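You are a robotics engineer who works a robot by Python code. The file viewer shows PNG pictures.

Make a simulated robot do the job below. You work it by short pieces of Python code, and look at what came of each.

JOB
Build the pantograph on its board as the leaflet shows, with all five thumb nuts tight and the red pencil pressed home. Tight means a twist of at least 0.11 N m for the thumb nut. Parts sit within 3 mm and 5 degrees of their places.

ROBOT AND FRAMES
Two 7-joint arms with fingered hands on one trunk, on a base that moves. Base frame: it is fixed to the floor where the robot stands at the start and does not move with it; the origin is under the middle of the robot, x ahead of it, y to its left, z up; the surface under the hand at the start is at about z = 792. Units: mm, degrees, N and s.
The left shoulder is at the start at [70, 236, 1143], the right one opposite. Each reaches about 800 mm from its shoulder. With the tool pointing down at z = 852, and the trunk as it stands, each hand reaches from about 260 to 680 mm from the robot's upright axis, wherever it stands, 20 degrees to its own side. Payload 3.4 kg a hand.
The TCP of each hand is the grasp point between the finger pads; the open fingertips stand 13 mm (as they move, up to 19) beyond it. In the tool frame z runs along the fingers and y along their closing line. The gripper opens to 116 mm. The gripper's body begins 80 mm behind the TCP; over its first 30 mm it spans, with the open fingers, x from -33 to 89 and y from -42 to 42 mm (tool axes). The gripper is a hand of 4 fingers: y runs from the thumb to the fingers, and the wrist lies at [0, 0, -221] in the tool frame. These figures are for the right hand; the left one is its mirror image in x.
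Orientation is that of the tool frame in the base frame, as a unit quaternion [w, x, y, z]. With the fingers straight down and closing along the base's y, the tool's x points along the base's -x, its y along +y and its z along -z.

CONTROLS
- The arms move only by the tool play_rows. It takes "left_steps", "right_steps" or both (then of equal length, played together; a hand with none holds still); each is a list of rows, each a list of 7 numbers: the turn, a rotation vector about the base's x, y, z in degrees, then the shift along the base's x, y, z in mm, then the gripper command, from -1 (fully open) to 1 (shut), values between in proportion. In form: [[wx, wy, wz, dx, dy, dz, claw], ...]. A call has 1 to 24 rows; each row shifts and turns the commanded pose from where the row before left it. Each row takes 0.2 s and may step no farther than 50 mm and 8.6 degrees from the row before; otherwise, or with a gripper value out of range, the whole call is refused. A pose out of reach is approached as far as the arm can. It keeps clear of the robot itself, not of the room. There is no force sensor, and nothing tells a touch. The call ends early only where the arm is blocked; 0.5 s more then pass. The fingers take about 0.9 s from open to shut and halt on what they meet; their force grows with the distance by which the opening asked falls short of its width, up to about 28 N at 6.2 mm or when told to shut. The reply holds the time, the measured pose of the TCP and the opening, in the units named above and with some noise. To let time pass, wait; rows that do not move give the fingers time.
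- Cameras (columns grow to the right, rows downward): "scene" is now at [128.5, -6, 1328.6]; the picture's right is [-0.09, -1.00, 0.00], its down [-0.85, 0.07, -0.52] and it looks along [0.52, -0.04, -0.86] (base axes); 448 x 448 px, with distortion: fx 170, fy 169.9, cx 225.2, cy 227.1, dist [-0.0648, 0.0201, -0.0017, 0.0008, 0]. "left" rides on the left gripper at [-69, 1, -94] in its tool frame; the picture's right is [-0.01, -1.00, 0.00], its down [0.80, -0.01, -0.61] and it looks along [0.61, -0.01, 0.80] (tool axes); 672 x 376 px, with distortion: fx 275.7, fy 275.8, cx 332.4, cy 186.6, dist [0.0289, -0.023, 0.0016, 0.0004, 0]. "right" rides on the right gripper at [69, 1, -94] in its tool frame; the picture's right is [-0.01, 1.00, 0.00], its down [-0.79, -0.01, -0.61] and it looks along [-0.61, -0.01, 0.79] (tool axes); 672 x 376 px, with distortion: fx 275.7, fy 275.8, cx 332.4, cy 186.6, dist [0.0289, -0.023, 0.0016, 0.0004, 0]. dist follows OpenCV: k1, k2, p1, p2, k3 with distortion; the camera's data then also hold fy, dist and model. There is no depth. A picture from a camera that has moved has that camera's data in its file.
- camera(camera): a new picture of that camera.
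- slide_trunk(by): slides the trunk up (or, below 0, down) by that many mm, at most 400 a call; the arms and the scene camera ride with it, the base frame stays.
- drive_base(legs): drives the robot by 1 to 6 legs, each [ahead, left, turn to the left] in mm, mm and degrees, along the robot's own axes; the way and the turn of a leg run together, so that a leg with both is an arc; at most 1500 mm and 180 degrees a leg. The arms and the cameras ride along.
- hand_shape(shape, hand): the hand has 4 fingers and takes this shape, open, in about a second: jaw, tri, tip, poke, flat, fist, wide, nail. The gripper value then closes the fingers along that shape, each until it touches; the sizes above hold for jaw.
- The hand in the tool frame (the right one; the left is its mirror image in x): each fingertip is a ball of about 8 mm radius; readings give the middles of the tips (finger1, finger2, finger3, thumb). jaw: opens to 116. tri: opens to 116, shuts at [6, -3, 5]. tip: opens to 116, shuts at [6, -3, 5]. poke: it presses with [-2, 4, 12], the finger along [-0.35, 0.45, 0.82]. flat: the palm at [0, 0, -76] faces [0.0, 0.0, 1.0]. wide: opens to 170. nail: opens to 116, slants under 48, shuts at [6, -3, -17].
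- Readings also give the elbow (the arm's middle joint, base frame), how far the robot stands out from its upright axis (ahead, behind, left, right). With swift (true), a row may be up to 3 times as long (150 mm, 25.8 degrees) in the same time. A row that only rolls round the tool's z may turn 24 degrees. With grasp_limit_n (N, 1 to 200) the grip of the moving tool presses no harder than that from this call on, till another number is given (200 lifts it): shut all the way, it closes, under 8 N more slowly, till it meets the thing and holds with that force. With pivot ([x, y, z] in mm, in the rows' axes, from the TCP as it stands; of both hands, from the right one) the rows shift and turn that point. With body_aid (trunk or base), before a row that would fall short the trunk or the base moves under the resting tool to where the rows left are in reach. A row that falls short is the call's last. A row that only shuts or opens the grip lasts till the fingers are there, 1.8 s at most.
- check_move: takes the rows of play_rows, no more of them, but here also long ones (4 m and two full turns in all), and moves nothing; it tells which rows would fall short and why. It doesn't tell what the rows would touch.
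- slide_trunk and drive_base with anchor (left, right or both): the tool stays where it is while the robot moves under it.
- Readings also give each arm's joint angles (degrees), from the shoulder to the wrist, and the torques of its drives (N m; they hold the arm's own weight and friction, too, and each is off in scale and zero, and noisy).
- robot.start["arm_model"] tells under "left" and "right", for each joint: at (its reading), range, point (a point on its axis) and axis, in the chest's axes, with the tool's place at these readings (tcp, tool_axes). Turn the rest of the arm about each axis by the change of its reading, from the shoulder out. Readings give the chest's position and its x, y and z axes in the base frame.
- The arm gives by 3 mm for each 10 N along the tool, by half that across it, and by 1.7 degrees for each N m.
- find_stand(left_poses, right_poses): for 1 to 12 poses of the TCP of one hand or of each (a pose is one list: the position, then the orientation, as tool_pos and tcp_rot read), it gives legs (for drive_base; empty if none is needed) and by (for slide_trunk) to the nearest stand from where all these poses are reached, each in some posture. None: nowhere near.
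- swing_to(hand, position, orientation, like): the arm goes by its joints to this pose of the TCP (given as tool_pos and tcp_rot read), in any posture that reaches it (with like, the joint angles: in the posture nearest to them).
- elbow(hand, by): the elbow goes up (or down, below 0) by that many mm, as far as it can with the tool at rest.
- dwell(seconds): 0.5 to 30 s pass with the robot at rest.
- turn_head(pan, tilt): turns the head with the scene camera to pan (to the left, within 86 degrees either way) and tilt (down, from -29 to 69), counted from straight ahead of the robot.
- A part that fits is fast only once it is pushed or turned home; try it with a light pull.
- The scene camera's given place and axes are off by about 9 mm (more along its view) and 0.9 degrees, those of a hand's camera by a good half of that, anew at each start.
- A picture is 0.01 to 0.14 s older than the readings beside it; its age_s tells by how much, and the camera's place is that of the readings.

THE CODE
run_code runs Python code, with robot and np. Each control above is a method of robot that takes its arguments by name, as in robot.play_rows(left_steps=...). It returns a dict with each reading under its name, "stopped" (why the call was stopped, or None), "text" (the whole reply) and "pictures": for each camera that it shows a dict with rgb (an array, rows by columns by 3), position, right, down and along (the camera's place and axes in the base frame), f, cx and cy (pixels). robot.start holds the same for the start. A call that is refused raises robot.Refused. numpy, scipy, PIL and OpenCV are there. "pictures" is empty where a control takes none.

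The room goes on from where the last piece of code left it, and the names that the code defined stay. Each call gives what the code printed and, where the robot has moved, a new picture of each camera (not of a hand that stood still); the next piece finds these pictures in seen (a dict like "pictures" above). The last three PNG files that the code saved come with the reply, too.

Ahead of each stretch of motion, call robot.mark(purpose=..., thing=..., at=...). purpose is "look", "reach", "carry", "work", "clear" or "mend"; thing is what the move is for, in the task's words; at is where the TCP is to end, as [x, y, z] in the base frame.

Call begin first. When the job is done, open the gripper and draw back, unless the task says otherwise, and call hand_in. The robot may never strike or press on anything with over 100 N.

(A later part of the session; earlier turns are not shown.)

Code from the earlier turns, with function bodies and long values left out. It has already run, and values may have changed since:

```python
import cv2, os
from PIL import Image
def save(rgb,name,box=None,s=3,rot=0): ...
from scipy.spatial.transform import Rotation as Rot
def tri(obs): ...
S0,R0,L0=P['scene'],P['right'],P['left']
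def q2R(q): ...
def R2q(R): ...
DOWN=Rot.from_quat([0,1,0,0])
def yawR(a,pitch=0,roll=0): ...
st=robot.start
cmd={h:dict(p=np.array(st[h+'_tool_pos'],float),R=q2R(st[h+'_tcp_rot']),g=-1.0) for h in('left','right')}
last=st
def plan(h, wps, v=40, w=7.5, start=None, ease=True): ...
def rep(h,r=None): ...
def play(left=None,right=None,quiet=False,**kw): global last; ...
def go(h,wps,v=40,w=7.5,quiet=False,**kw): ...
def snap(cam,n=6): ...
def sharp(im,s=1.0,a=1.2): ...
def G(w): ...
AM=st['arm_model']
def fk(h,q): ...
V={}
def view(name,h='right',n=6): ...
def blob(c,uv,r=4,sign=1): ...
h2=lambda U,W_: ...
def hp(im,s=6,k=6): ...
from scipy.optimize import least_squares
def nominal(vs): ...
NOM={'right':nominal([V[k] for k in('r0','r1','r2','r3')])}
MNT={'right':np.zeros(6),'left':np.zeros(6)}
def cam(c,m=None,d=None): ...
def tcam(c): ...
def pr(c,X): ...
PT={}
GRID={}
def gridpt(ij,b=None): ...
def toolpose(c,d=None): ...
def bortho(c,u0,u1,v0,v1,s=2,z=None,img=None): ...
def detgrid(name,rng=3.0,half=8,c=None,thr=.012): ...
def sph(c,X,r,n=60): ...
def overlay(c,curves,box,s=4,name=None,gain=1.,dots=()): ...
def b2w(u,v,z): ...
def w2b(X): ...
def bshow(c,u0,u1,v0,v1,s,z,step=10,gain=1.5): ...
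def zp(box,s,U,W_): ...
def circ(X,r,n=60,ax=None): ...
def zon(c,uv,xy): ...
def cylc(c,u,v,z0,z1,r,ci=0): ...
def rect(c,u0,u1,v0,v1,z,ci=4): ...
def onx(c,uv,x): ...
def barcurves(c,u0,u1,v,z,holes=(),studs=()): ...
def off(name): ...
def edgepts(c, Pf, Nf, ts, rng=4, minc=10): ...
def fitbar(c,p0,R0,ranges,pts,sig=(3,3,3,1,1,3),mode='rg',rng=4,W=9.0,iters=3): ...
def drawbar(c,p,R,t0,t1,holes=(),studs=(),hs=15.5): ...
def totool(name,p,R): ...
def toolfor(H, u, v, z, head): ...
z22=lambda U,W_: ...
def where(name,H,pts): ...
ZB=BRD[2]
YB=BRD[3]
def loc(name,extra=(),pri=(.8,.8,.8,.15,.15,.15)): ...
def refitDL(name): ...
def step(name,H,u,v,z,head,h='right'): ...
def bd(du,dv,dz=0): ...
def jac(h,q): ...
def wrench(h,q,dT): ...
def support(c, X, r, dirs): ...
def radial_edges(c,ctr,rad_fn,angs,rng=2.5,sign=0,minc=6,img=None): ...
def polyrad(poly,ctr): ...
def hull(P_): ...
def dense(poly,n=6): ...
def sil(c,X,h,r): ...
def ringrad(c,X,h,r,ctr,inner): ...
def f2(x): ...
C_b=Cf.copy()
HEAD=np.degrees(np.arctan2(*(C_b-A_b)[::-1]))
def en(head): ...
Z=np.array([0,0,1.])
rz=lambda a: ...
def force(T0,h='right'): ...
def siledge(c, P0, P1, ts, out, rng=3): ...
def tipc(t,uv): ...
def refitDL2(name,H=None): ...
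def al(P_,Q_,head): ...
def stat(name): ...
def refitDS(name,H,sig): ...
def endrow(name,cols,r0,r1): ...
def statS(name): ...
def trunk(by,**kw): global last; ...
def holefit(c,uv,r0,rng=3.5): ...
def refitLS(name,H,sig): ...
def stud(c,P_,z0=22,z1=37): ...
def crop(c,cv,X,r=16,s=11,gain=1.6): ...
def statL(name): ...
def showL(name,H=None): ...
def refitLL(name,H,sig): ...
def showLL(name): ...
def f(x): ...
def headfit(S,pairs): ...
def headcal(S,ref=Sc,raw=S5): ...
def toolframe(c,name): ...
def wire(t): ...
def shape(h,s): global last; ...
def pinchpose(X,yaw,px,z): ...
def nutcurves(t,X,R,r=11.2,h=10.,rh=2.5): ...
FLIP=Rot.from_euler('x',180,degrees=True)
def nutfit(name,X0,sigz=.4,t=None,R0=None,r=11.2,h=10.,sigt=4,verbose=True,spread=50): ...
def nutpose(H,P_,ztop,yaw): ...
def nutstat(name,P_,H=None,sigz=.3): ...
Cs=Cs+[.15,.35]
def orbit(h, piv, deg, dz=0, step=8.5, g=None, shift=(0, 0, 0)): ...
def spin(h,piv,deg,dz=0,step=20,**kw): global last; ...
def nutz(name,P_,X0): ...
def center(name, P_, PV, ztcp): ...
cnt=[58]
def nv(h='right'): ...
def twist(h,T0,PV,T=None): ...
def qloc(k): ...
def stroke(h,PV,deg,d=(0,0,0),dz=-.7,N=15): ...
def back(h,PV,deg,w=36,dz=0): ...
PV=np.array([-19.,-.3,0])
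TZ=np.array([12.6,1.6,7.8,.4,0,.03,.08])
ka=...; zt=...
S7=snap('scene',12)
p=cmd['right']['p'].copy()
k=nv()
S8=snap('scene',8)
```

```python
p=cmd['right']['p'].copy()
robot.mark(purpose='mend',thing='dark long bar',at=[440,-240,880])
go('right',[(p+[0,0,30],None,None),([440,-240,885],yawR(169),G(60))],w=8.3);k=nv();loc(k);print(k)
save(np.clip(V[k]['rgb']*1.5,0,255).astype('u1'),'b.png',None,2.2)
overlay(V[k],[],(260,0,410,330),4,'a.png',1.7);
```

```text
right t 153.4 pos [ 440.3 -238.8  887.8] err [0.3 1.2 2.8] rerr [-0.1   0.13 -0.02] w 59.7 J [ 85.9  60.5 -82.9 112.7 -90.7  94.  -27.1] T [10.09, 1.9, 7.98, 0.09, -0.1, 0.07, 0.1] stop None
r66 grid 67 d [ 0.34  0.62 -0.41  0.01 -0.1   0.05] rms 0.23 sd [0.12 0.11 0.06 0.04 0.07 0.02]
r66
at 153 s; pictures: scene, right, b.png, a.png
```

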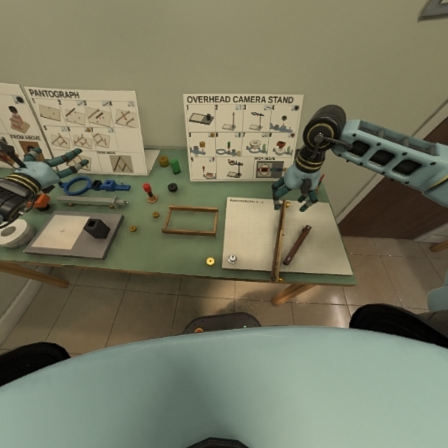

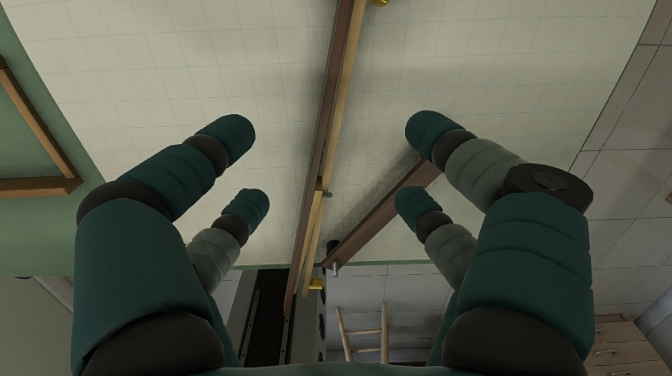

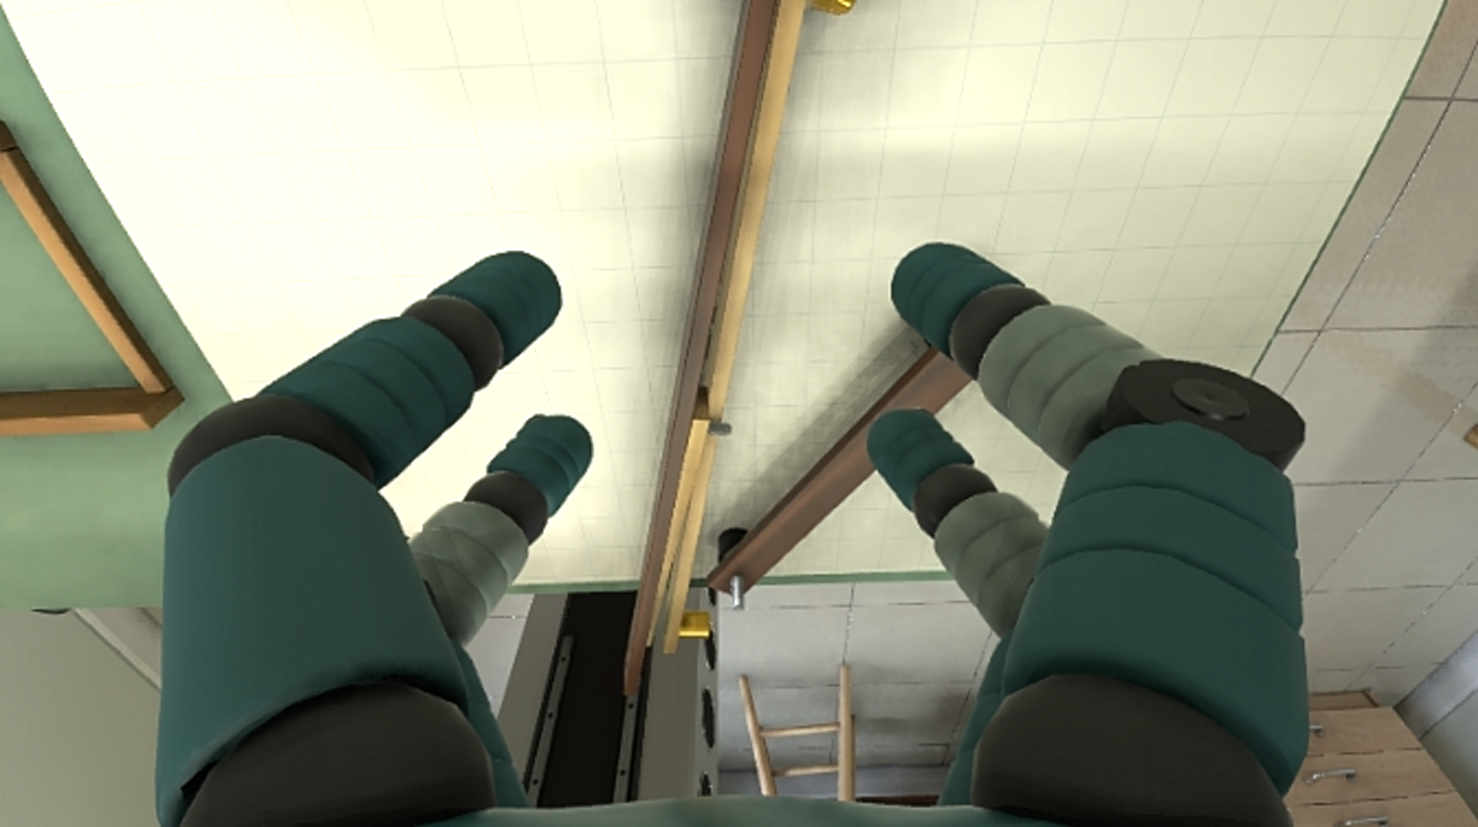

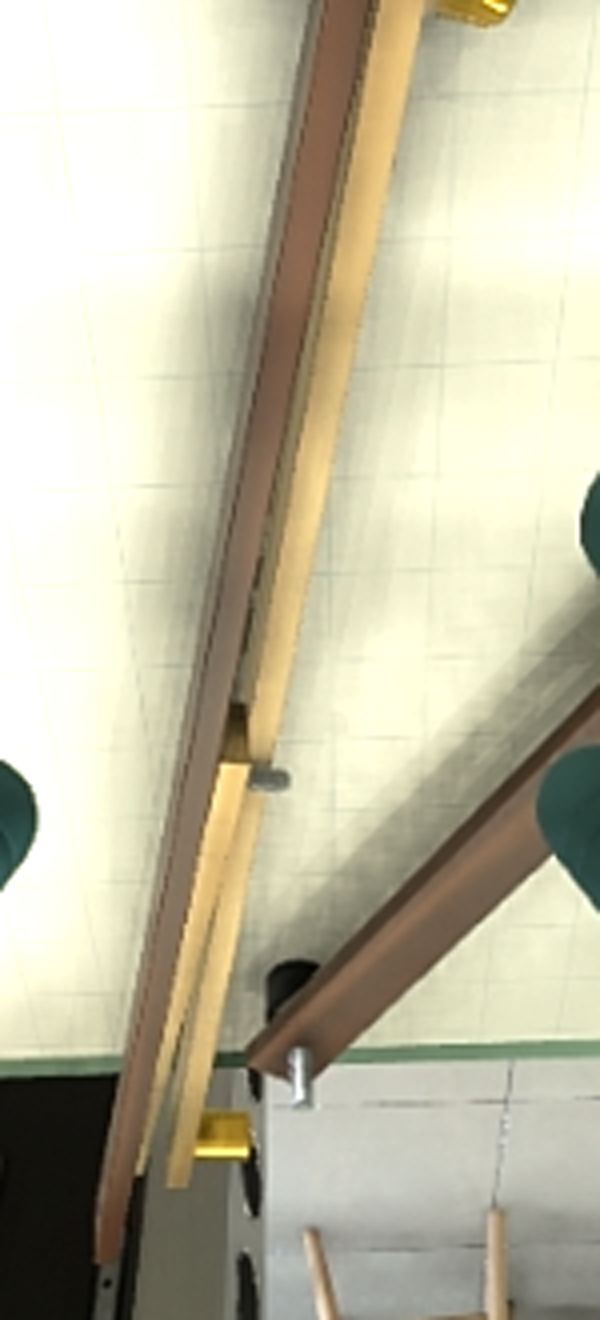

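```python
def box3(c,p,R,t0,t1,ci,w=9,s0=-6,s1=0):
    ts=np.linspace(t0,t1,10);cv=[]
    for y in(-w,w):
        for z in(s0,s1): cv.append((pr(c,p+R.apply([[t,y,z] for t in ts])),ci))
    for t in(t0,t1): cv.append((pr(c,p+R.apply([[t,-w,s0],[t,w,s0],[t,w,s1],[t,-w,s1],[t,-w,s0]])),ci))
    return cv
def cyl3(c,p,R,t,s0,s1,r,ci): return [(pr(c,p+R.apply(circ([t,0,s],r))),ci) for s in(s0,s1)]
def ry(a): return Rot.from_euler('y',a,degrees=True)
def rx(a): return Rot.from_euler('x',a,degrees=True)
# frames: origin at the joint C on the dark bar's top face, x from A toward C, z along the stud
def pile(p,R,aLL=4.7,wedge=2.45,aLS=9.3,sn=9.6):
    RL=R*rz(aLL)*ry(wedge);pL=p+R.apply([0,0,6+12*np.tan(np.radians(wedge))]);RS=R*rz(aLS);pS=p+R.apply([-140,0,6]);return (p,R),(pL,RL),(pS,RS),sn
def drawpile(c,PL):
    (p,R),(pL,RL),(pS,RS),sn=PL
    return box3(c,p,R,-292,12,0)+cyl3(c,p,R,0,-22,-6,7,3)+cyl3(c,p,R,-140,0,16,2.5,2)+cyl3(c,p,R,0,sn,sn+9,11.25,2)+cyl3(c,p,R,-280,0,0,3,0)+box3(c,pL,RL,-292,12,4)+cyl3(c,pL,RL,-280,0,15,7,2)+box3(c,pS,RS,-152,12,1)
c65,c66=cam('r65'),cam('r66')
Xt,er=tri([(c65,z22(33,22)),(c66,z22(731,429))]);print('stud B tip',Xt,er,w2b(Xt))
def mkp(x): return np.array(x[:3]),rz(x[3])*ry(x[4])*rx(90+x[5])
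x0=[511,-262,ZB+11,-11.5,4.5,0]
def f(x):
    p,R=mkp(x);PLn=pile(p,R,aLL=x[6]);pL,RL=PLn[1];r=[]
    r+=list(pr(c65,p+R.apply([-140,0,16]))[0]-z22(33,22));r+=list(pr(c66,p+R.apply([-140,0,16]))[0]-z22(731,429))
    r+=list(pr(c65,p+R.apply([12,9,-6]))[0]-z22(722,434));r+=list(pr(c65,p+R.apply([12,9,0]))[0]-z22(707,445))
    r+=list(pr(c66,p+R.apply([-292,9,-3]))[0]-z22(631,695));r+=list(pr(c66,pL+RL.apply([-292,9,-3]))[0]-z22(670,653))
    r+=[(x[5])/5,(x[6]-4.7)/.5];return np.array(r)
s=least_squares(f,x0+[4.7]);print(s.x,s.fun.round(1));xp=s.x;PL=pile(*mkp(xp),aLL=xp[6])
for nm,(p_,R_),ts in(('DL',PL[0],(0,-140,-280)),('LL',PL[1],(0,-140,-280)),('LS',PL[2],(0,-140))): print(nm,[(p_+R_.apply([t,0,-3])-[0,0,ZB]).round(1).tolist() for t in ts])
a=overlay(c65,drawpile(c65,PL),(0,0,380,230),3.3,gain=1.6);Image.fromarray(a).save('a.png');overlay(c66,drawpile(c66,PL),(260,0,410,330),4,'b.png',1.6);
```

```text
stud B tip [ 370.1  -225.58  810.71] [array([1.4, 0.3]), array([0. , 0.5])] [ 104.1  -190.71  810.71]
[ 505.32 -265.38  804.17  -23.02    3.61    4.72    4.46] [ 0.2  0.4 -0.3  1.   0.2 -0.1 -0.2 -0.2 -0.1 -0.2 -0.2 -0.2  0.9 -0.5]
DL [[506.5, -262.6, 13.3], [377.9, -208.0, 22.2], [249.3, -153.4, 31.0]]
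LL [[503.8, -268.5, 12.8], [373.1, -218.5, 10.3], [242.4, -168.5, 7.8]]
LS [[375.5, -213.5, 21.7], [248.1, -157.3, 7.9]]
at 153 s; pictures: a.png, b.png
```

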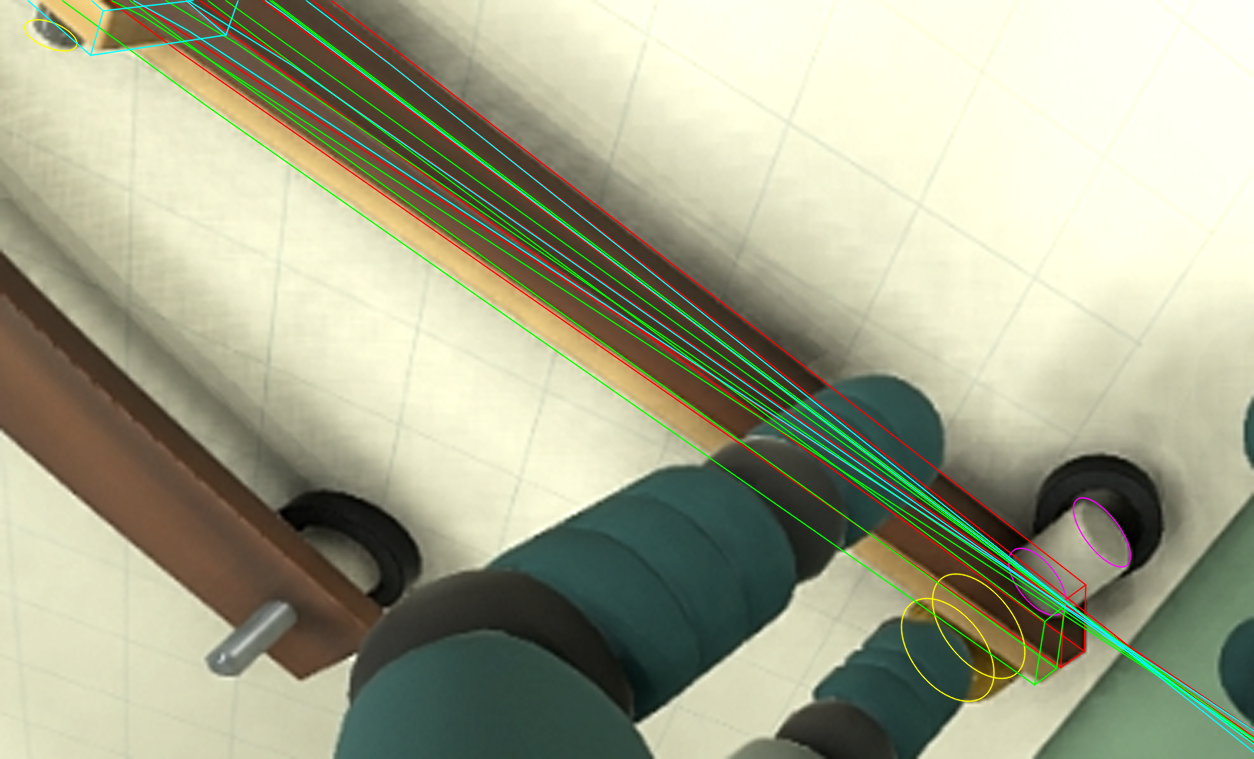

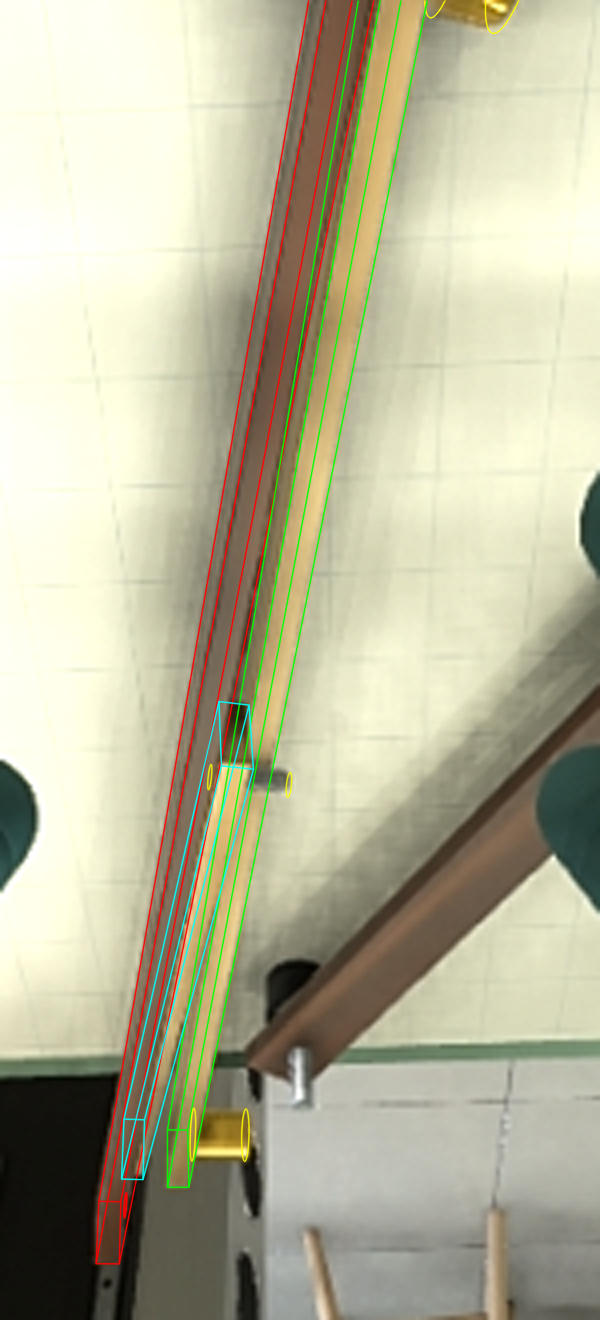

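```python
pP,RP=mkp(xp)
# left tool in the pile frame: x along the bars toward C, z along -y of the pile (down while on edge)
Rpl=Rot.from_matrix(np.array([[1,0,0],[0,0,1],[0,-1,0]],float).T);print(Rpl.as_matrix(),(RP*Rpl).apply([0,0,1]))
ppl=np.array([-140,-5.4+4.3,3.0])
pc,Rcl=pP+RP.apply(ppl),RP*Rpl;print(pc,(Rcl*DOWN.inv()).as_euler('ZYX',degrees=True))
def leftfor(p,R): return p+R.apply(ppl),R*Rpl
Rpr=FLIP;ppr=np.array([-43,0,0.3])
def rightfor(p,R): return p+R.apply(ppr),R*Rpr
pH,RH=np.array([500,-190,900.]),rz(-15)
pose7=lambda pr_:[*map(float,pr_[0]),*R2q(pr_[1])]
pF,RF=b2w(*C_b,ZB+22),rz(YB+HEAD)
r=robot.find_stand(left_poses=[pose7((pc,Rcl)),pose7(leftfor(pH,RH))],right_poses=[pose7(rightfor(pH,RH)),pose7(rightfor(pF,RF))]);print(r['text'])
Wl=[([470,150,980],yawR(60,-30),None),(pc+[0,30,110],Rcl,None),(pc,None,None),(pc+90*Z,None,None),(*leftfor(pH,RH),None)]
print(robot.check_move(left_steps=plan('left',Wl,v=120,w=25))['text'])
```

```text
[[ 1.  0.  0.]
 [ 0.  0. -1.]
 [ 0.  1.  0.]] [-0.03  0.1  -0.99]
[ 375.52 -213.38  811.65] [156.98  -3.61  -4.72]
legs: [[75.0, -75.0, 0.0]]
by: 0.0
left hand would fall short: row 8, 9, 10, 11 (row 8: joint 2 at its end (1 is at the shoulder); short by 31.0 mm and 8.0 degrees; another posture of the arm reaches the last pose; with body_aid the robot looks for a place from which the rows are in reach)
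left fingertips at the last pose, as now bent (base frame): [[346.0, -156.0, 971.0], [382.0, -166.0, 971.0], [383.0, -166.0, 839.0], [346.0, -156.0, 839.0]]
at 153 s; pictures: scene
```

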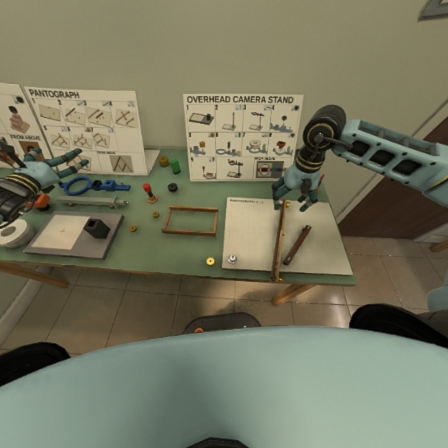

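```python
view('l0','left');V['l0']['tp']=np.array(last['left_tool_pos'])
Wl=[([500,370,985],yawR(15,-40),G(90)),([370,230,965],yawR(75),G(60))]
rl=plan('left',Wl,v=40,w=8.3);rr=plan('right',[(cmd['right']['p']+[-10,0,70],None,G(34))],v=10)
rr=rr+[[0,0,0,0,0,0,rr[-1][6]]]*(len(rl)-len(rr))
r=robot.check_move(left_steps=rl,right_steps=rr);print(r['text'],len(rl))
if 'every row is in reach' in r['text']:
    robot.mark(purpose='mend',thing='dark long bar',at=[370,230,965])
    play(left=rl,right=rr);view('l1','left');view('r67');loc('r67')
    save(V['l1']['rgb'],'a.png',None,2.2)
```

```text
every row is in reach
left fingertips at the last pose, as now bent (base frame): [[313.0, 264.0, 962.0], [303.0, 227.0, 962.0], [430.0, 193.0, 962.0], [440.0, 230.0, 962.0]]
right fingertips at the last pose, as now bent (base frame): [[443.0, -280.0, 953.0], [405.0, -273.0, 954.0], [419.0, -199.0, 954.0], [456.0, -205.0, 954.0]] 15
left t 157.6 pos [370.8 227.  966.7] err [ 0.8 -3.   1.7] rerr [-0.   -0.   -0.11] w 59.5 J [-16.8 134.1  26.9 126.4 -52.7  69.2  31.6] T [6.45, 3.08, 4.08, -1.68, -0.09, -0.12, -0.09] stop None
right t 157.6 pos [ 430.1 -240.   956.9] err [ 0.1 -0.   1.9] rerr [0.01 0.11 0.09] w 33.5 J [ 92.3  60.3 -77.4 112.8 -83.3 103.  -25.9] T [10.46, 0.62, 7.6, -0.48, -0.07, 0.01, 0.09] stop None
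r67 grid 76 d [ 0.78  0.03  0.4   0.01 -0.04  0.05] rms 0.23 sd [0.26 0.22 0.1  0.06 0.09 0.02]
at 158 s; pictures: scene, right, left, a.png
```

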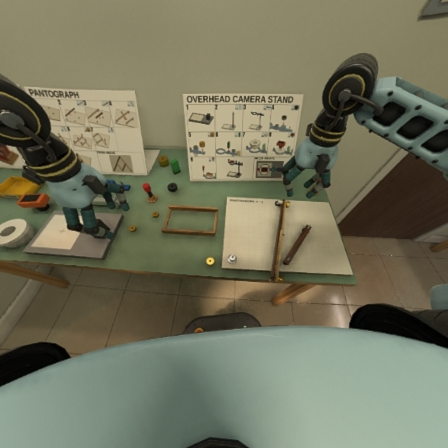

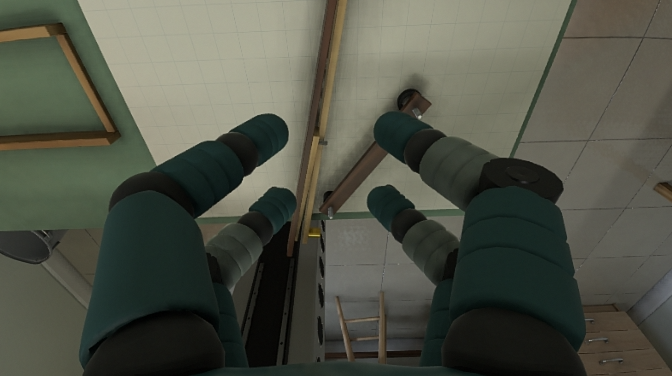

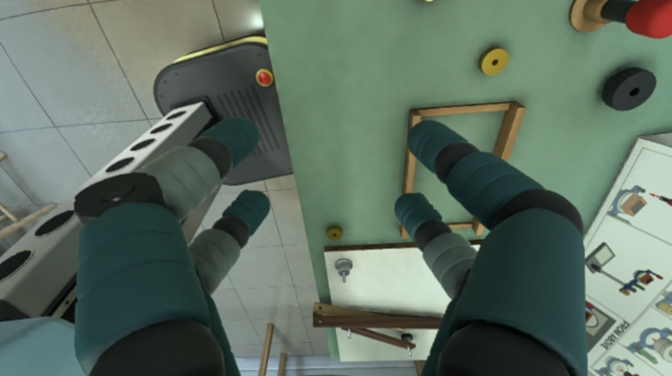

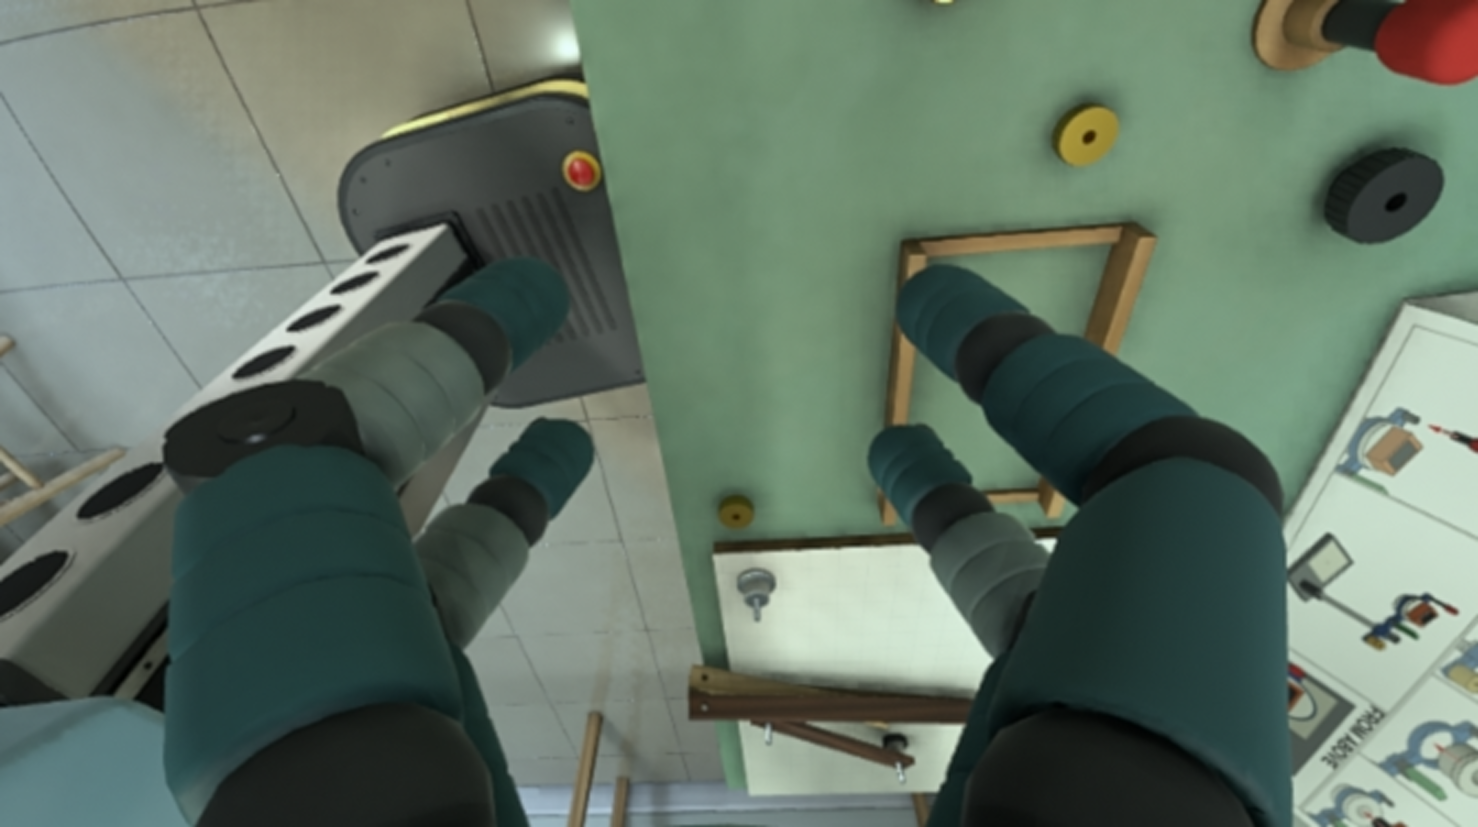

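```python
robot.mark(purpose='mend',thing='dark long bar',at=[486,137,967])
before={h:(np.array(last[h+'_tool_pos']),q2R(last[h+'_tcp_rot'])) for h in cmd};b0=np.array(last['robot x, y, heading'])
last=robot.drive_base(legs=[[115,-90,0]]);print(last['text'])
def rebase(b0):
    b1=np.array(last['robot x, y, heading']);D=rz(b1[2]-b0[2])
    for h in cmd:
        cmd[h]['p']=np.r_[b1[:2],0]+D.apply(cmd[h]['p']-np.r_[b0[:2],0]);cmd[h]['R']=D*cmd[h]['R'];rep(h)
rebase(b0);view('r68');view('l2','left')
c=cam('r68');ims=[hp(bortho(c,-20,290,-400,20,2.5))];im=cv2.cvtColor(ims[0],cv2.COLOR_GRAY2RGB)
for i in range(15):
    for j in range(21): cv2.circle(im,(int(round((20+20*j)*2.5)),int(round((290-20*i)*2.5))),1,(255,0,0),-1)
Image.fromarray(im).save('a.png')
```

```text
time_s: 159.6
left_tool_pos: [483.9, 140.4, 967.4]
left_tcp_rot: [0.001, -0.609, 0.793, -0.001]
left_gripper_width: 59.5
left_shape: jaw
left_fingertips: [[-19.2, 37.5, 5.1], [19.0, 37.6, 4.3], [19.2, -38.1, 4.8], [-18.8, -37.3, 3.3]]
left_joint angles: [-16.8, 134.1, 26.9, 126.4, -52.8, 69.2, 31.5]
left_joint torques: [5.58, 3.53, 4.45, -2.03, -0.01, -0.15, -0.09]
left_elbow: [266.0, 334.0, 1280.6]
right_tool_pos: [544.6, -328.0, 957.8]
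right_tcp_rot: [0.001, 0.996, -0.093, 0.0]
right_gripper_width: 33.8
right_shape: tri
right_fingertips: [[19.0, 25.4, 5.0], [-18.8, 24.9, 5.1], [-18.8, -25.7, 5.2], [17.5, -24.9, 3.8]]
right_joint angles: [92.3, 60.3, -77.4, 112.8, -83.3, 103.0, -25.8]
right_joint torques: [10.57, -0.08, 7.5, -1.06, -0.1, -0.04, 0.01]
right_elbow: [342.6, -550.2, 1108.1]
trunk travel left (down, up): [-603.0, 337.0]
robot x, y, heading: [113.7, -88.5, 0.0]
stands out: [526.0, 263.0, 499.0, 528.0]
chest position: [115.8, -89.1, 1097.6]
chest axes: [[1.0, 0.0023, -0.0018], [-0.0023, 1.0, -0.0001], [0.0018, 0.0001, 1.0]]
head pan, tilt: [-4.9, 58.7]
left t 159.6 pos [483.9 140.4 967.4] err [ 0.5  -0.41  2.4 ] rerr [-0.02 -0.16  0.25] w 59.5 J [-16.8 134.1  26.9 126.4 -52.8  69.2  31.5] T [5.58, 3.53, 4.45, -2.03, -0.01, -0.15, -0.09] stop None
right t 159.6 pos [ 544.6 -328.   957.8] err [2.84 1.4  2.8 ] rerr [-0.11  0.01  0.53] w 33.8 J [ 92.3  60.3 -77.4 112.8 -83.3 103.  -25.8] T [10.57, -0.08, 7.5, -1.06, -0.1, -0.04, 0.01] stop None
at 160 s; pictures: scene, right, left, a.png
```

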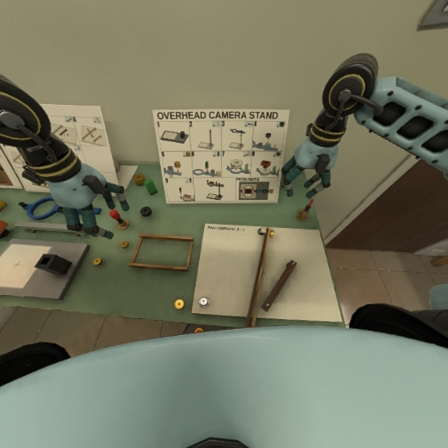

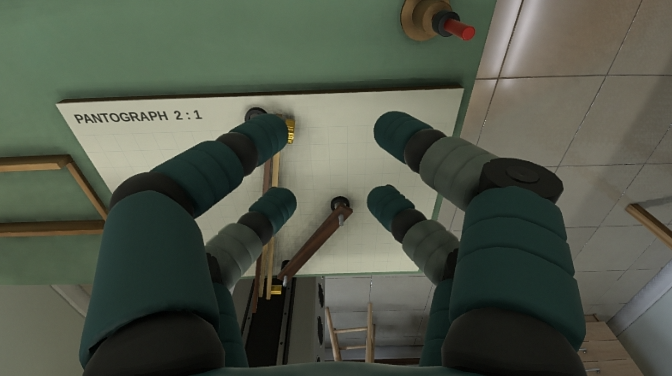

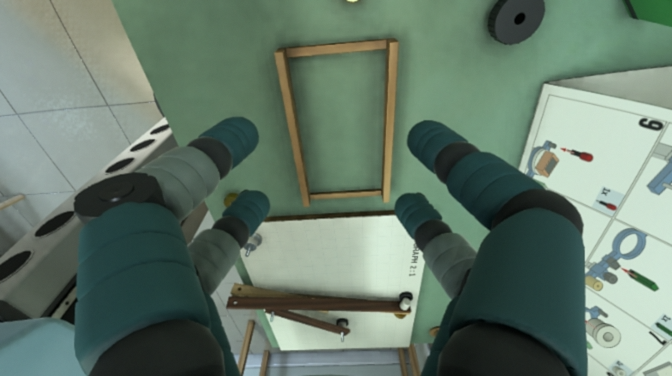

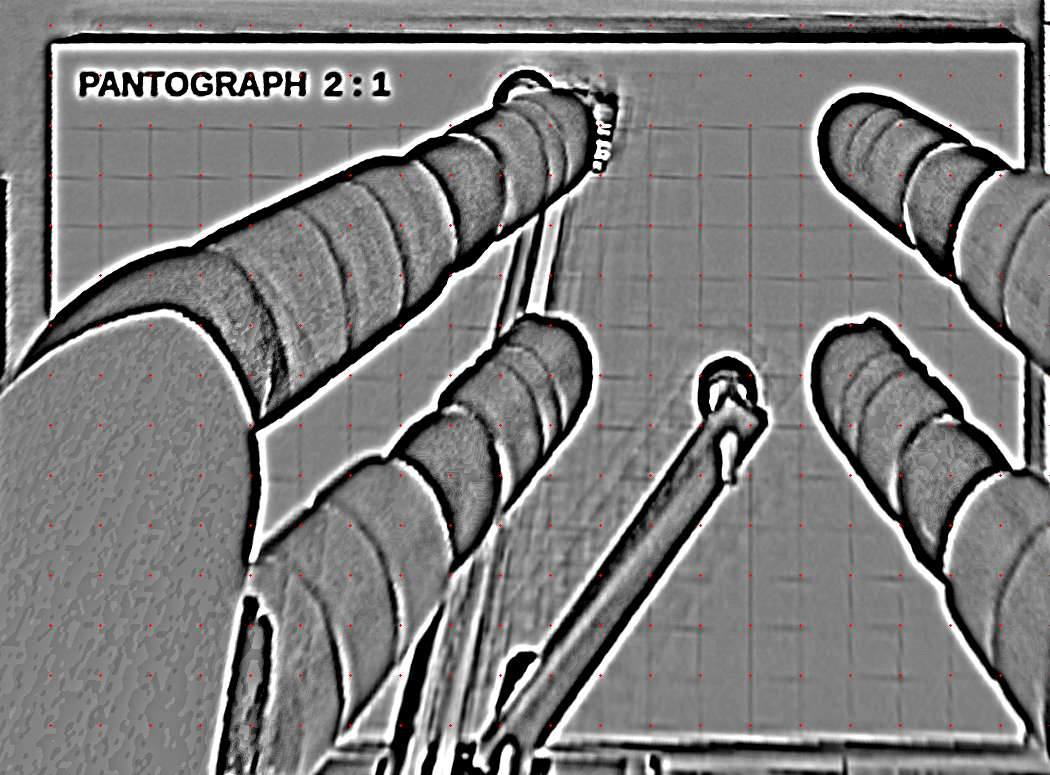

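```python
loc('r68')
V['lS']=dict(L0,hand='left',tp=np.array(st['left_tool_pos']),tR=q2R(st['left_tcp_rot']),cp=np.array(st['left_tool_pos']),cR=q2R(st['left_tcp_rot']),tips=np.array(st['left_fingertips']))
NOM['left']=nominal([V[k] for k in('lS','l0','l1','l2')]);print(NOM['left'][0])
pc,Rcl=leftfor(pP,RP)
for pH,RH in[(np.array([520,-200,895.]),rz(-20)),(np.array([530,-190,895.]),rz(-5))]:
    Wl=[([410,-80,930],yawR(125),G(40)),(pc+[0,10,60],Rcl,G(34)),(pc,None,None),(pc+60*Z,None,None),(*leftfor(pH,RH),None)]
    rows=plan('left',Wl,v=120,w=18);r=robot.check_move(left_steps=rows);print(len(rows),r['text'])
    print(robot.check_move(right_steps=plan('right',[(rightfor(pH,RH)[0]+50*Z,rightfor(pH,RH)[1],None),(*rightfor(pH,RH),None),(*rightfor(pF+40*Z,RF),None),(*rightfor(pF,RF),None)],v=80,w=18))['text'])
```

```text
r68 grid 36 d [ 0.57 -0.17 -0.22  0.03 -0.06 -0.04] rms 0.21 sd [0.28 0.33 0.33 0.08 0.08 0.05]
[-68.87   0.34 -93.79]
13 left hand would fall short: row 3, 4, 5, 6, 7, 8, 9, 10, 11, 12, 13 (row 3: joint 1, 2 at its end (1 is at the shoulder); short by 55.0 mm and 11.0 degrees; another posture of the arm reaches the last pose; with body_aid the robot looks for a place from which the rows are in reach)
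left fingertips at the last pose, as now bent (base frame): [[369.0, -153.0, 938.0], [405.0, -166.0, 938.0], [405.0, -166.0, 862.0], [370.0, -152.0, 862.0]]
every row is in reach
right fingertips at the last pose, as now bent (base frame): [[484.0, -250.0, 811.0], [457.0, -224.0, 811.0], [491.0, -188.0, 811.0], [518.0, -214.0, 812.0]]
13 left hand would fall short: row 3, 4, 5, 6, 7, 8, 9, 10, 11, 12, 13 (row 3: joint 1, 2 at its end (1 is at the shoulder); short by 55.0 mm and 11.0 degrees; another posture of the arm reaches the last pose; with body_aid the robot looks for a place from which the rows are in reach)
left fingertips at the last pose, as now bent (base frame): [[372.0, -184.0, 938.0], [410.0, -187.0, 938.0], [410.0, -187.0, 862.0], [372.0, -183.0, 862.0]]
every row is in reach
right fingertips at the last pose, as now bent (base frame): [[484.0, -250.0, 811.0], [457.0, -224.0, 811.0], [491.0, -188.0, 811.0], [518.0, -214.0, 812.0]]
at 160 s; pictures: scene
```

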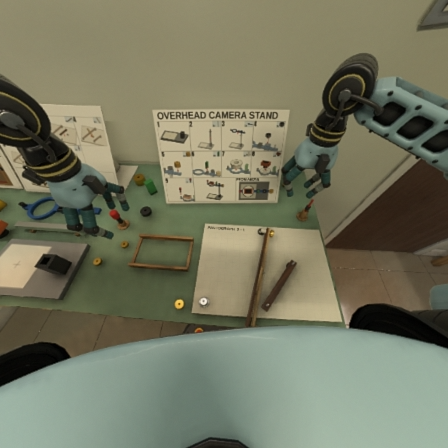

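```python
def chest(): return np.array(last['chest position'])
def ik(h,p,R,q0,w=.02):
    lo,hi=np.array(AM[h]['range']).T;q0=np.clip(q0,lo+1,hi-1);c0=chest()
    def f(q):
        a,b=fk(h,q);return np.r_[a+c0-p,(b*R.inv()).as_rotvec(degrees=True)*3,(q-q0)*w]
    s=least_squares(f,q0,bounds=(lo,hi));return s.x,np.abs(s.fun[:6]).max()
qn=np.array(last['left_joint angles'])
for tp_,ty in(([430,-30,950],115),([450,60,970],100),([484,140,967],75)):
    q,er=ik('left',np.array(tp_,float),yawR(ty),[88,35,-85,105,-93,92,100]);print(tp_,q,er)
    for t_ in np.linspace(0,1,7):
        a,b=fk('left',qn+(q-qn)*t_);print('  ',(a+chest()).round(0),b.apply([0,0,1]).round(2))
print(ik('left',pc,Rcl,[88,0,-85,80,-93,85,140]))
pH,RH=np.array([520,-200,895.]),rz(-15);print(ik('left',*leftfor(pH,RH),[60,30,-60,100,-60,40,100]))
```

```text
[430, -30, 950] [ 94.47  32.78 -79.44 126.28 -79.02  98.13 119.65] 0.003386360975639491
   [482. 139. 970.] [ 0.01  0.   -1.  ]
   [482. 196. 984.] [ 0.08 -0.15 -0.99]
   [478. 195. 970.] [ 0.09 -0.33 -0.94]
   [478. 143. 957.] [ 0.02 -0.47 -0.88]
   [470.  67. 957.] [-0.09 -0.48 -0.87]
   [448.   0. 958.] [-0.13 -0.32 -0.94]
   [430. -30. 950.] [-0. -0. -1.]
[450, 60, 970] [ 94.3   52.17 -74.99 130.13 -75.7  102.23  89.87] 0.0031298277155258347
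   [482. 139. 970.] [ 0.01  0.   -1.  ]
   [477. 199. 988.] [ 0.06 -0.09 -0.99]
   [466. 212. 981.] [ 0.08 -0.23 -0.97]
   [463. 184. 968.] [ 0.04 -0.35 -0.94]
   [461. 134. 964.] [-0.03 -0.37 -0.93]
   [455.  86. 966.] [-0.07 -0.25 -0.96]
   [450.  60. 970.] [-0.  0. -1.]
[484, 140, 967] [ 92.51  65.81 -74.85 125.79 -78.57 103.52  46.5 ] 0.007131770891268598
   [482. 139. 970.] [ 0.01  0.   -1.  ]
   [480. 208. 991.] [ 0.07 -0.04 -1.  ]
   [470. 238. 986.] [ 0.09 -0.14 -0.99]
   [466. 231. 971.] [ 0.07 -0.23 -0.97]
   [470. 201. 960.] [ 0.02 -0.27 -0.96]
   [477. 164. 959.] [-0.02 -0.2  -0.98]
   [484. 140. 967.] [-0.  0. -1.]
(array([  72.17,  -11.37,  -90.44,   94.02, -104.15,   99.37,  172.  ]), np.float64(0.019871354202027992))
(array([ 28.59,  43.66, -64.75, 119.35, -46.94,  39.66,  91.11]), np.float64(0.0052116008095310805))
at 160 s; pictures: none, as the robot has not moved
```

```python
Rpl=Rot.from_matrix(np.array([[-1,0,0],[0,0,-1],[0,-1,0]],float).T);pc,Rcl=leftfor(pP,RP);print((Rcl*DOWN.inv()).as_euler('ZYX',degrees=True))
tp_=np.array([425.,-60,935]);Rt_=yawR(25)
q,er=ik('left',tp_,Rt_,[88,25,-85,115,-90,92,30]);print(q,er)
for t_ in np.linspace(0,1,7):
    a,b=fk('left',qn+(q-qn)*t_);print('  ',(a+chest()).round(0),b.apply([0,0,1]).round(2))
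robot.mark(purpose='mend',thing='dark long bar',at=pc.tolist())
last=robot.swing_to(hand='left',position=tp_.tolist(),orientation=R2q(Rt_),like=q.tolist())
cmd['left']['p']=tp_.copy();cmd['left']['R']=Rt_;rep('left');view('l3','left')
save(V['l3']['rgb'],'a.png',None,2.2)
Wl=[(pc+[0,10,60],Rcl,G(34)),(pc,None,None),(pc+60*Z,None,None),(*leftfor(pH,RH),None)]
rl=plan('left',Wl,v=120,w=18);rr=plan('right',[(rightfor(pH,RH)[0]+50*Z,rightfor(pH,RH)[1],None),(*rightfor(pH,RH),None)],v=80,w=18)
r=robot.check_move(left_steps=rl+[[0,0,0,0,0,0,rl[-1][6]]]*len(rr),right_steps=[[0,0,0,0,0,0,rr[0][6]]]*len(rl)+rr);print(len(rl),r['text'])
```

```text
[-23.02   3.61   4.72]
[ 92.26  26.07 -80.68 123.63 -82.37  97.39  33.24] 0.0009997838491813127
   [482. 139. 970.] [ 0.01  0.   -1.  ]
   [485. 197. 981.] [ 0.08 -0.16 -0.98]
   [482. 193. 963.] [ 0.08 -0.36 -0.93]
   [484. 133. 948.] [ 0.01 -0.5  -0.86]
   [475.  48. 947.] [-0.11 -0.51 -0.86]
   [448. -26. 948.] [-0.16 -0.32 -0.93]
   [425. -60. 935.] [-0. -0. -1.]
Traceback (most recent call last):
  File "code87", line 8, in <module>
    last=robot.swing_to(hand='left',position=tp_.tolist(),orientation=R2q(Rt_),like=q.tolist())
Refused: it found no way there; nothing moved
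at 160 s; pictures: scene
```

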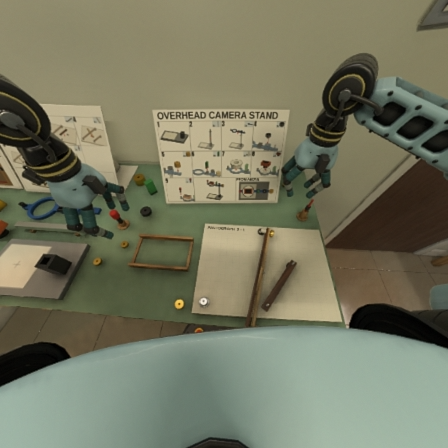

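```python
done=False
for tp_,ty in(([470,-40,940],25),([490,10,945],35),([500,70,950],45),([495,130,960],60)):
    tp_=np.array(tp_,float);Rt_=yawR(ty);q,er=ik('left',tp_,Rt_,[85,35,-85,110,-90,92,30])
    path=np.array([fk('left',qn+(q-qn)*t_)[0]+chest() for t_ in np.linspace(0,1,15)]);print(tp_,q,path.min(0),path.max(0))
    try:
        last=robot.swing_to(hand='left',position=tp_.tolist(),orientation=R2q(Rt_),like=q.tolist());done=True;break
    except robot.Refused as ex: print(ex)
if done:
    cmd['left']['p']=tp_.copy();cmd['left']['R']=Rt_;rep('left');view('l3','left');save(V['l3']['rgb'],'a.png',None,2.2)
```

```text
[470. -40. 940.] [ 91.72  29.88 -80.01 117.62 -83.41  98.89  23.4 ] [470. -40. 940.] [498.6  213.6  984.47]
left t 162.7 pos [469.7 -41.7 939.9] err [-0.3 -1.7 -0.1] rerr [ 0.11  0.02 -0.29] w 59.5 J [ 90.1  29.6 -78.3 118.4 -84.3 100.3  24. ] T [8.76, -0.24, 6.39, -0.08, -0.05, -0.19, -0.09] stop None
at 163 s; pictures: scene, left, a.png
```

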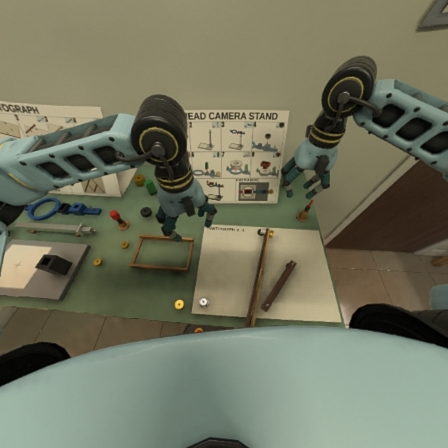

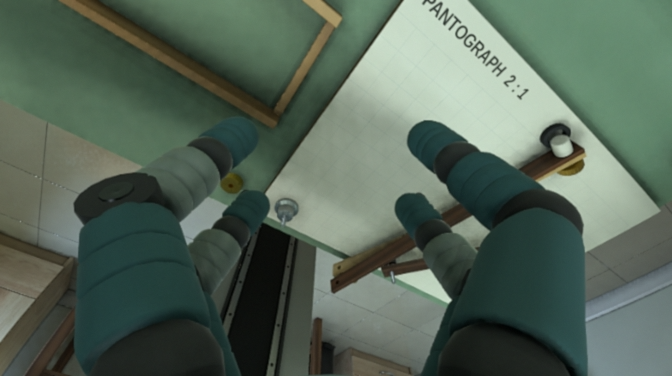

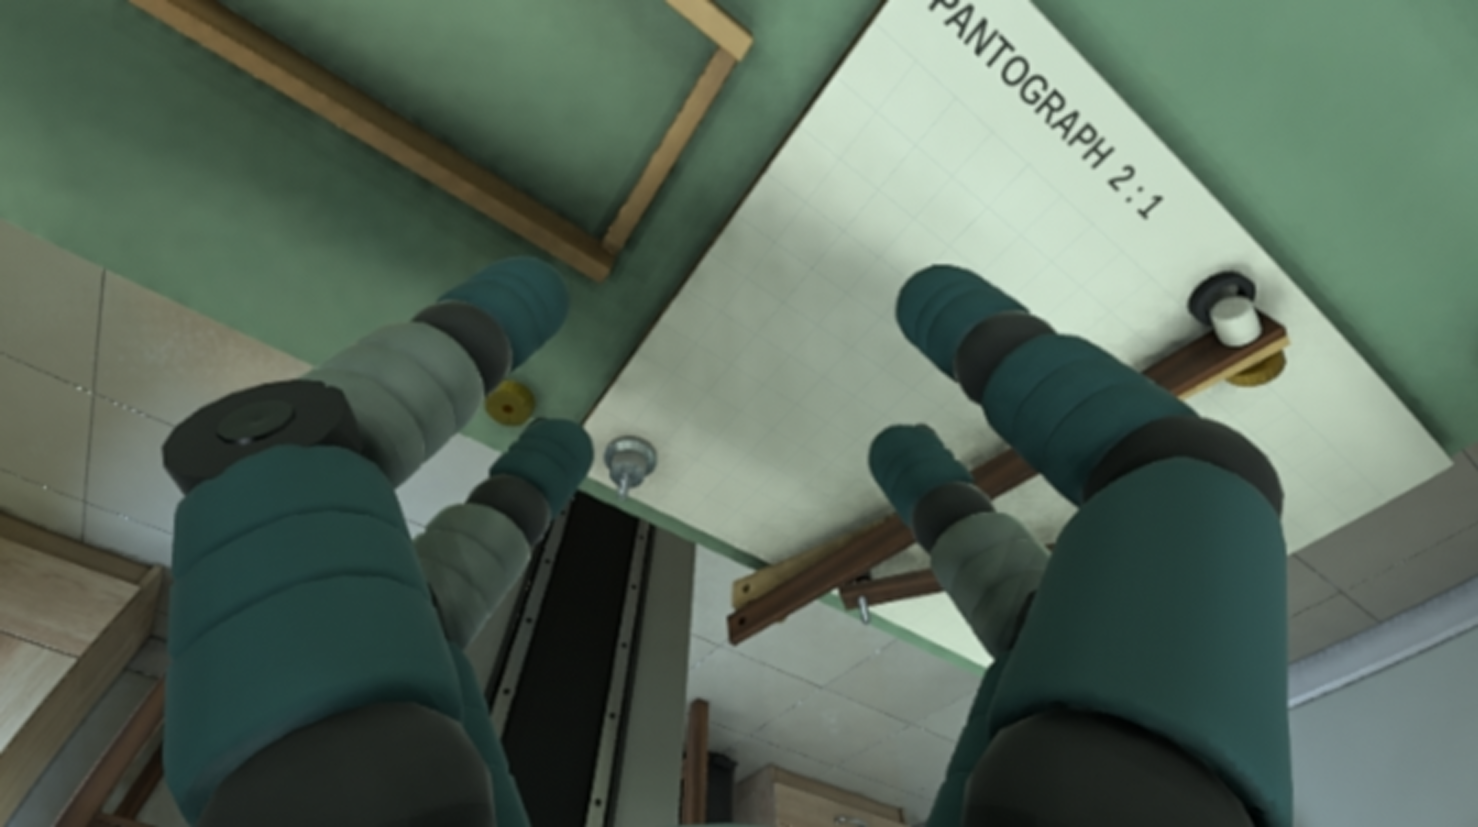

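```python
LOBS={}
def lob(v,X,uv,r=4): LOBS.setdefault(v,[]).append((np.array(X),blob(V[v],uv,r)))
lob('lS',PT['N1'],h2(651,185));lob('lS',PT['N2'],h2(772,99));lob('lS',PT['LLmid'],h2(1008,181));lob('lS',PT['LLnear'],h2(909,358),3);lob('lS',b2w(229,184.9,805.2),h2(925,22),5);lob('lS',b2w(89,184.9,805.2),h2(832,257))
lob('l1',PT['N2'],z22(1089,137),5);lob('l1',PT['N3'],z22(736,516),3);lob('l3',PT['N3'],z22(508,408),3)
def calL(views,extra=None):
    def f(x):
        m=x[:6];r=[m/np.array([3,3,3,.45,.45,.45]),(x[6:].reshape(-1,6)/np.array([.7,.7,.7,.13,.13,.13])).ravel()]
        for i,v in enumerate(views):
            c=cam(v,m,x[6+6*i:12+6*i])
            for X,uv in LOBS.get(v,[]): r.append((pr(c,X)[0]-uv)/.35)
            if v in GRID: r.append((pr(c,gridpt(GRID[v][0]))-GRID[v][1]).ravel()/.5)
        return np.concatenate(r)
    s=least_squares(f,np.concatenate([MNT['left']]+[V[v].get('d',np.zeros(6)) for v in views]),loss='soft_l1',f_scale=2,x_scale='jac')
    MNT['left']=s.x[:6].copy()
    for i,v in enumerate(views): V[v]['d']=s.x[6+6*i:12+6*i].copy()
    print('left mount',s.x[:6],'sd',np.sqrt(np.diag(np.linalg.inv(s.jac.T@s.jac)))[:6],'rms',s.fun[6+6*len(views):].std().round(2));print([(v,V[v]['d'].round(2).tolist()) for v in views])
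LV=['lS','l1','l3'];calL(LV)
for it in range(2): print([detgrid(k,thr=.006) for k in('l2','l3')]);LV=['lS','l1','l2','l3'];calL(LV)
c=cam('l3');t=tcam('l3');overlay(c,drawpile(c,PL)+[(sph(t,np.array([x,y,4.5]),8),3) for x in(-19,19) for y in(-37.8,37.8)],(180,100,620,320),3.4,'a.png');
pH,RH=np.array([520,-200,895.]),rz(-15)
Wl=[(pc+[0,10,60],Rcl,G(34)),(pc,None,None),(pc+60*Z,None,None),(*leftfor(pH,RH),None)]
rl=plan('left',Wl,v=120,w=18);rr=plan('right',[(rightfor(pH,RH)[0]+50*Z,rightfor(pH,RH)[1],None),(*rightfor(pH,RH),None)],v=80,w=18)
r=robot.check_move(left_steps=rl+[[0,0,0,0,0,0,rl[-1][6]]]*len(rr),right_steps=[[0,0,0,0,0,0,rr[0][6]]]*len(rl)+rr);print(len(rl),r['text'])
```

```text
left mount [ 0. -0.  0. -0.  0.  0.] sd [1.75 1.85 1.35 0.28 0.28 0.19] rms 2.34
[('lS', [0.0, 0.0, 0.0, 0.0, 0.0, 0.0]), ('l1', [0.0, 0.0, 0.0, 0.0, 0.0, 0.0]), ('l3', [0.0, 0.0, 0.0, 0.0, 0.0, 0.0])]
[22, 34]
left mount [ 0. -0.  0. -0.  0.  0.] sd [1.1  1.29 1.11 0.2  0.21 0.13] rms 1.78
[('lS', [0.0, 0.0, 0.0, 0.0, 0.0, 0.0]), ('l1', [0.0, 0.0, 0.0, 0.0, 0.0, 0.0]), ('l2', [0.0, 0.0, 0.0, 0.0, 0.0, 0.0]), ('l3', [0.0, 0.0, 0.0, 0.0, 0.0, 0.0])]
[22, 34]
left mount [ 0. -0.  0. -0.  0.  0.] sd [1.1  1.29 1.11 0.2  0.21 0.13] rms 1.78
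[('lS', [0.0, 0.0, 0.0, 0.0, 0.0, 0.0]), ('l1', [0.0, 0.0, 0.0, 0.0, 0.0, 0.0]), ('l2', [0.0, 0.0, 0.0, 0.0, 0.0, 0.0]), ('l3', [0.0, 0.0, 0.0, 0.0, 0.0, 0.0])]
11 every row is in reach
left fingertips at the last pose, as now bent (base frame): [[402.0, -175.0, 860.0], [365.0, -165.0, 860.0], [365.0, -165.0, 936.0], [402.0, -174.0, 936.0]]
right fingertips at the last pose, as now bent (base frame): [[494.0, -217.0, 893.0], [457.0, -208.0, 893.0], [469.0, -159.0, 893.0], [505.0, -169.0, 894.0]]
at 163 s; pictures: scene, a.png
```

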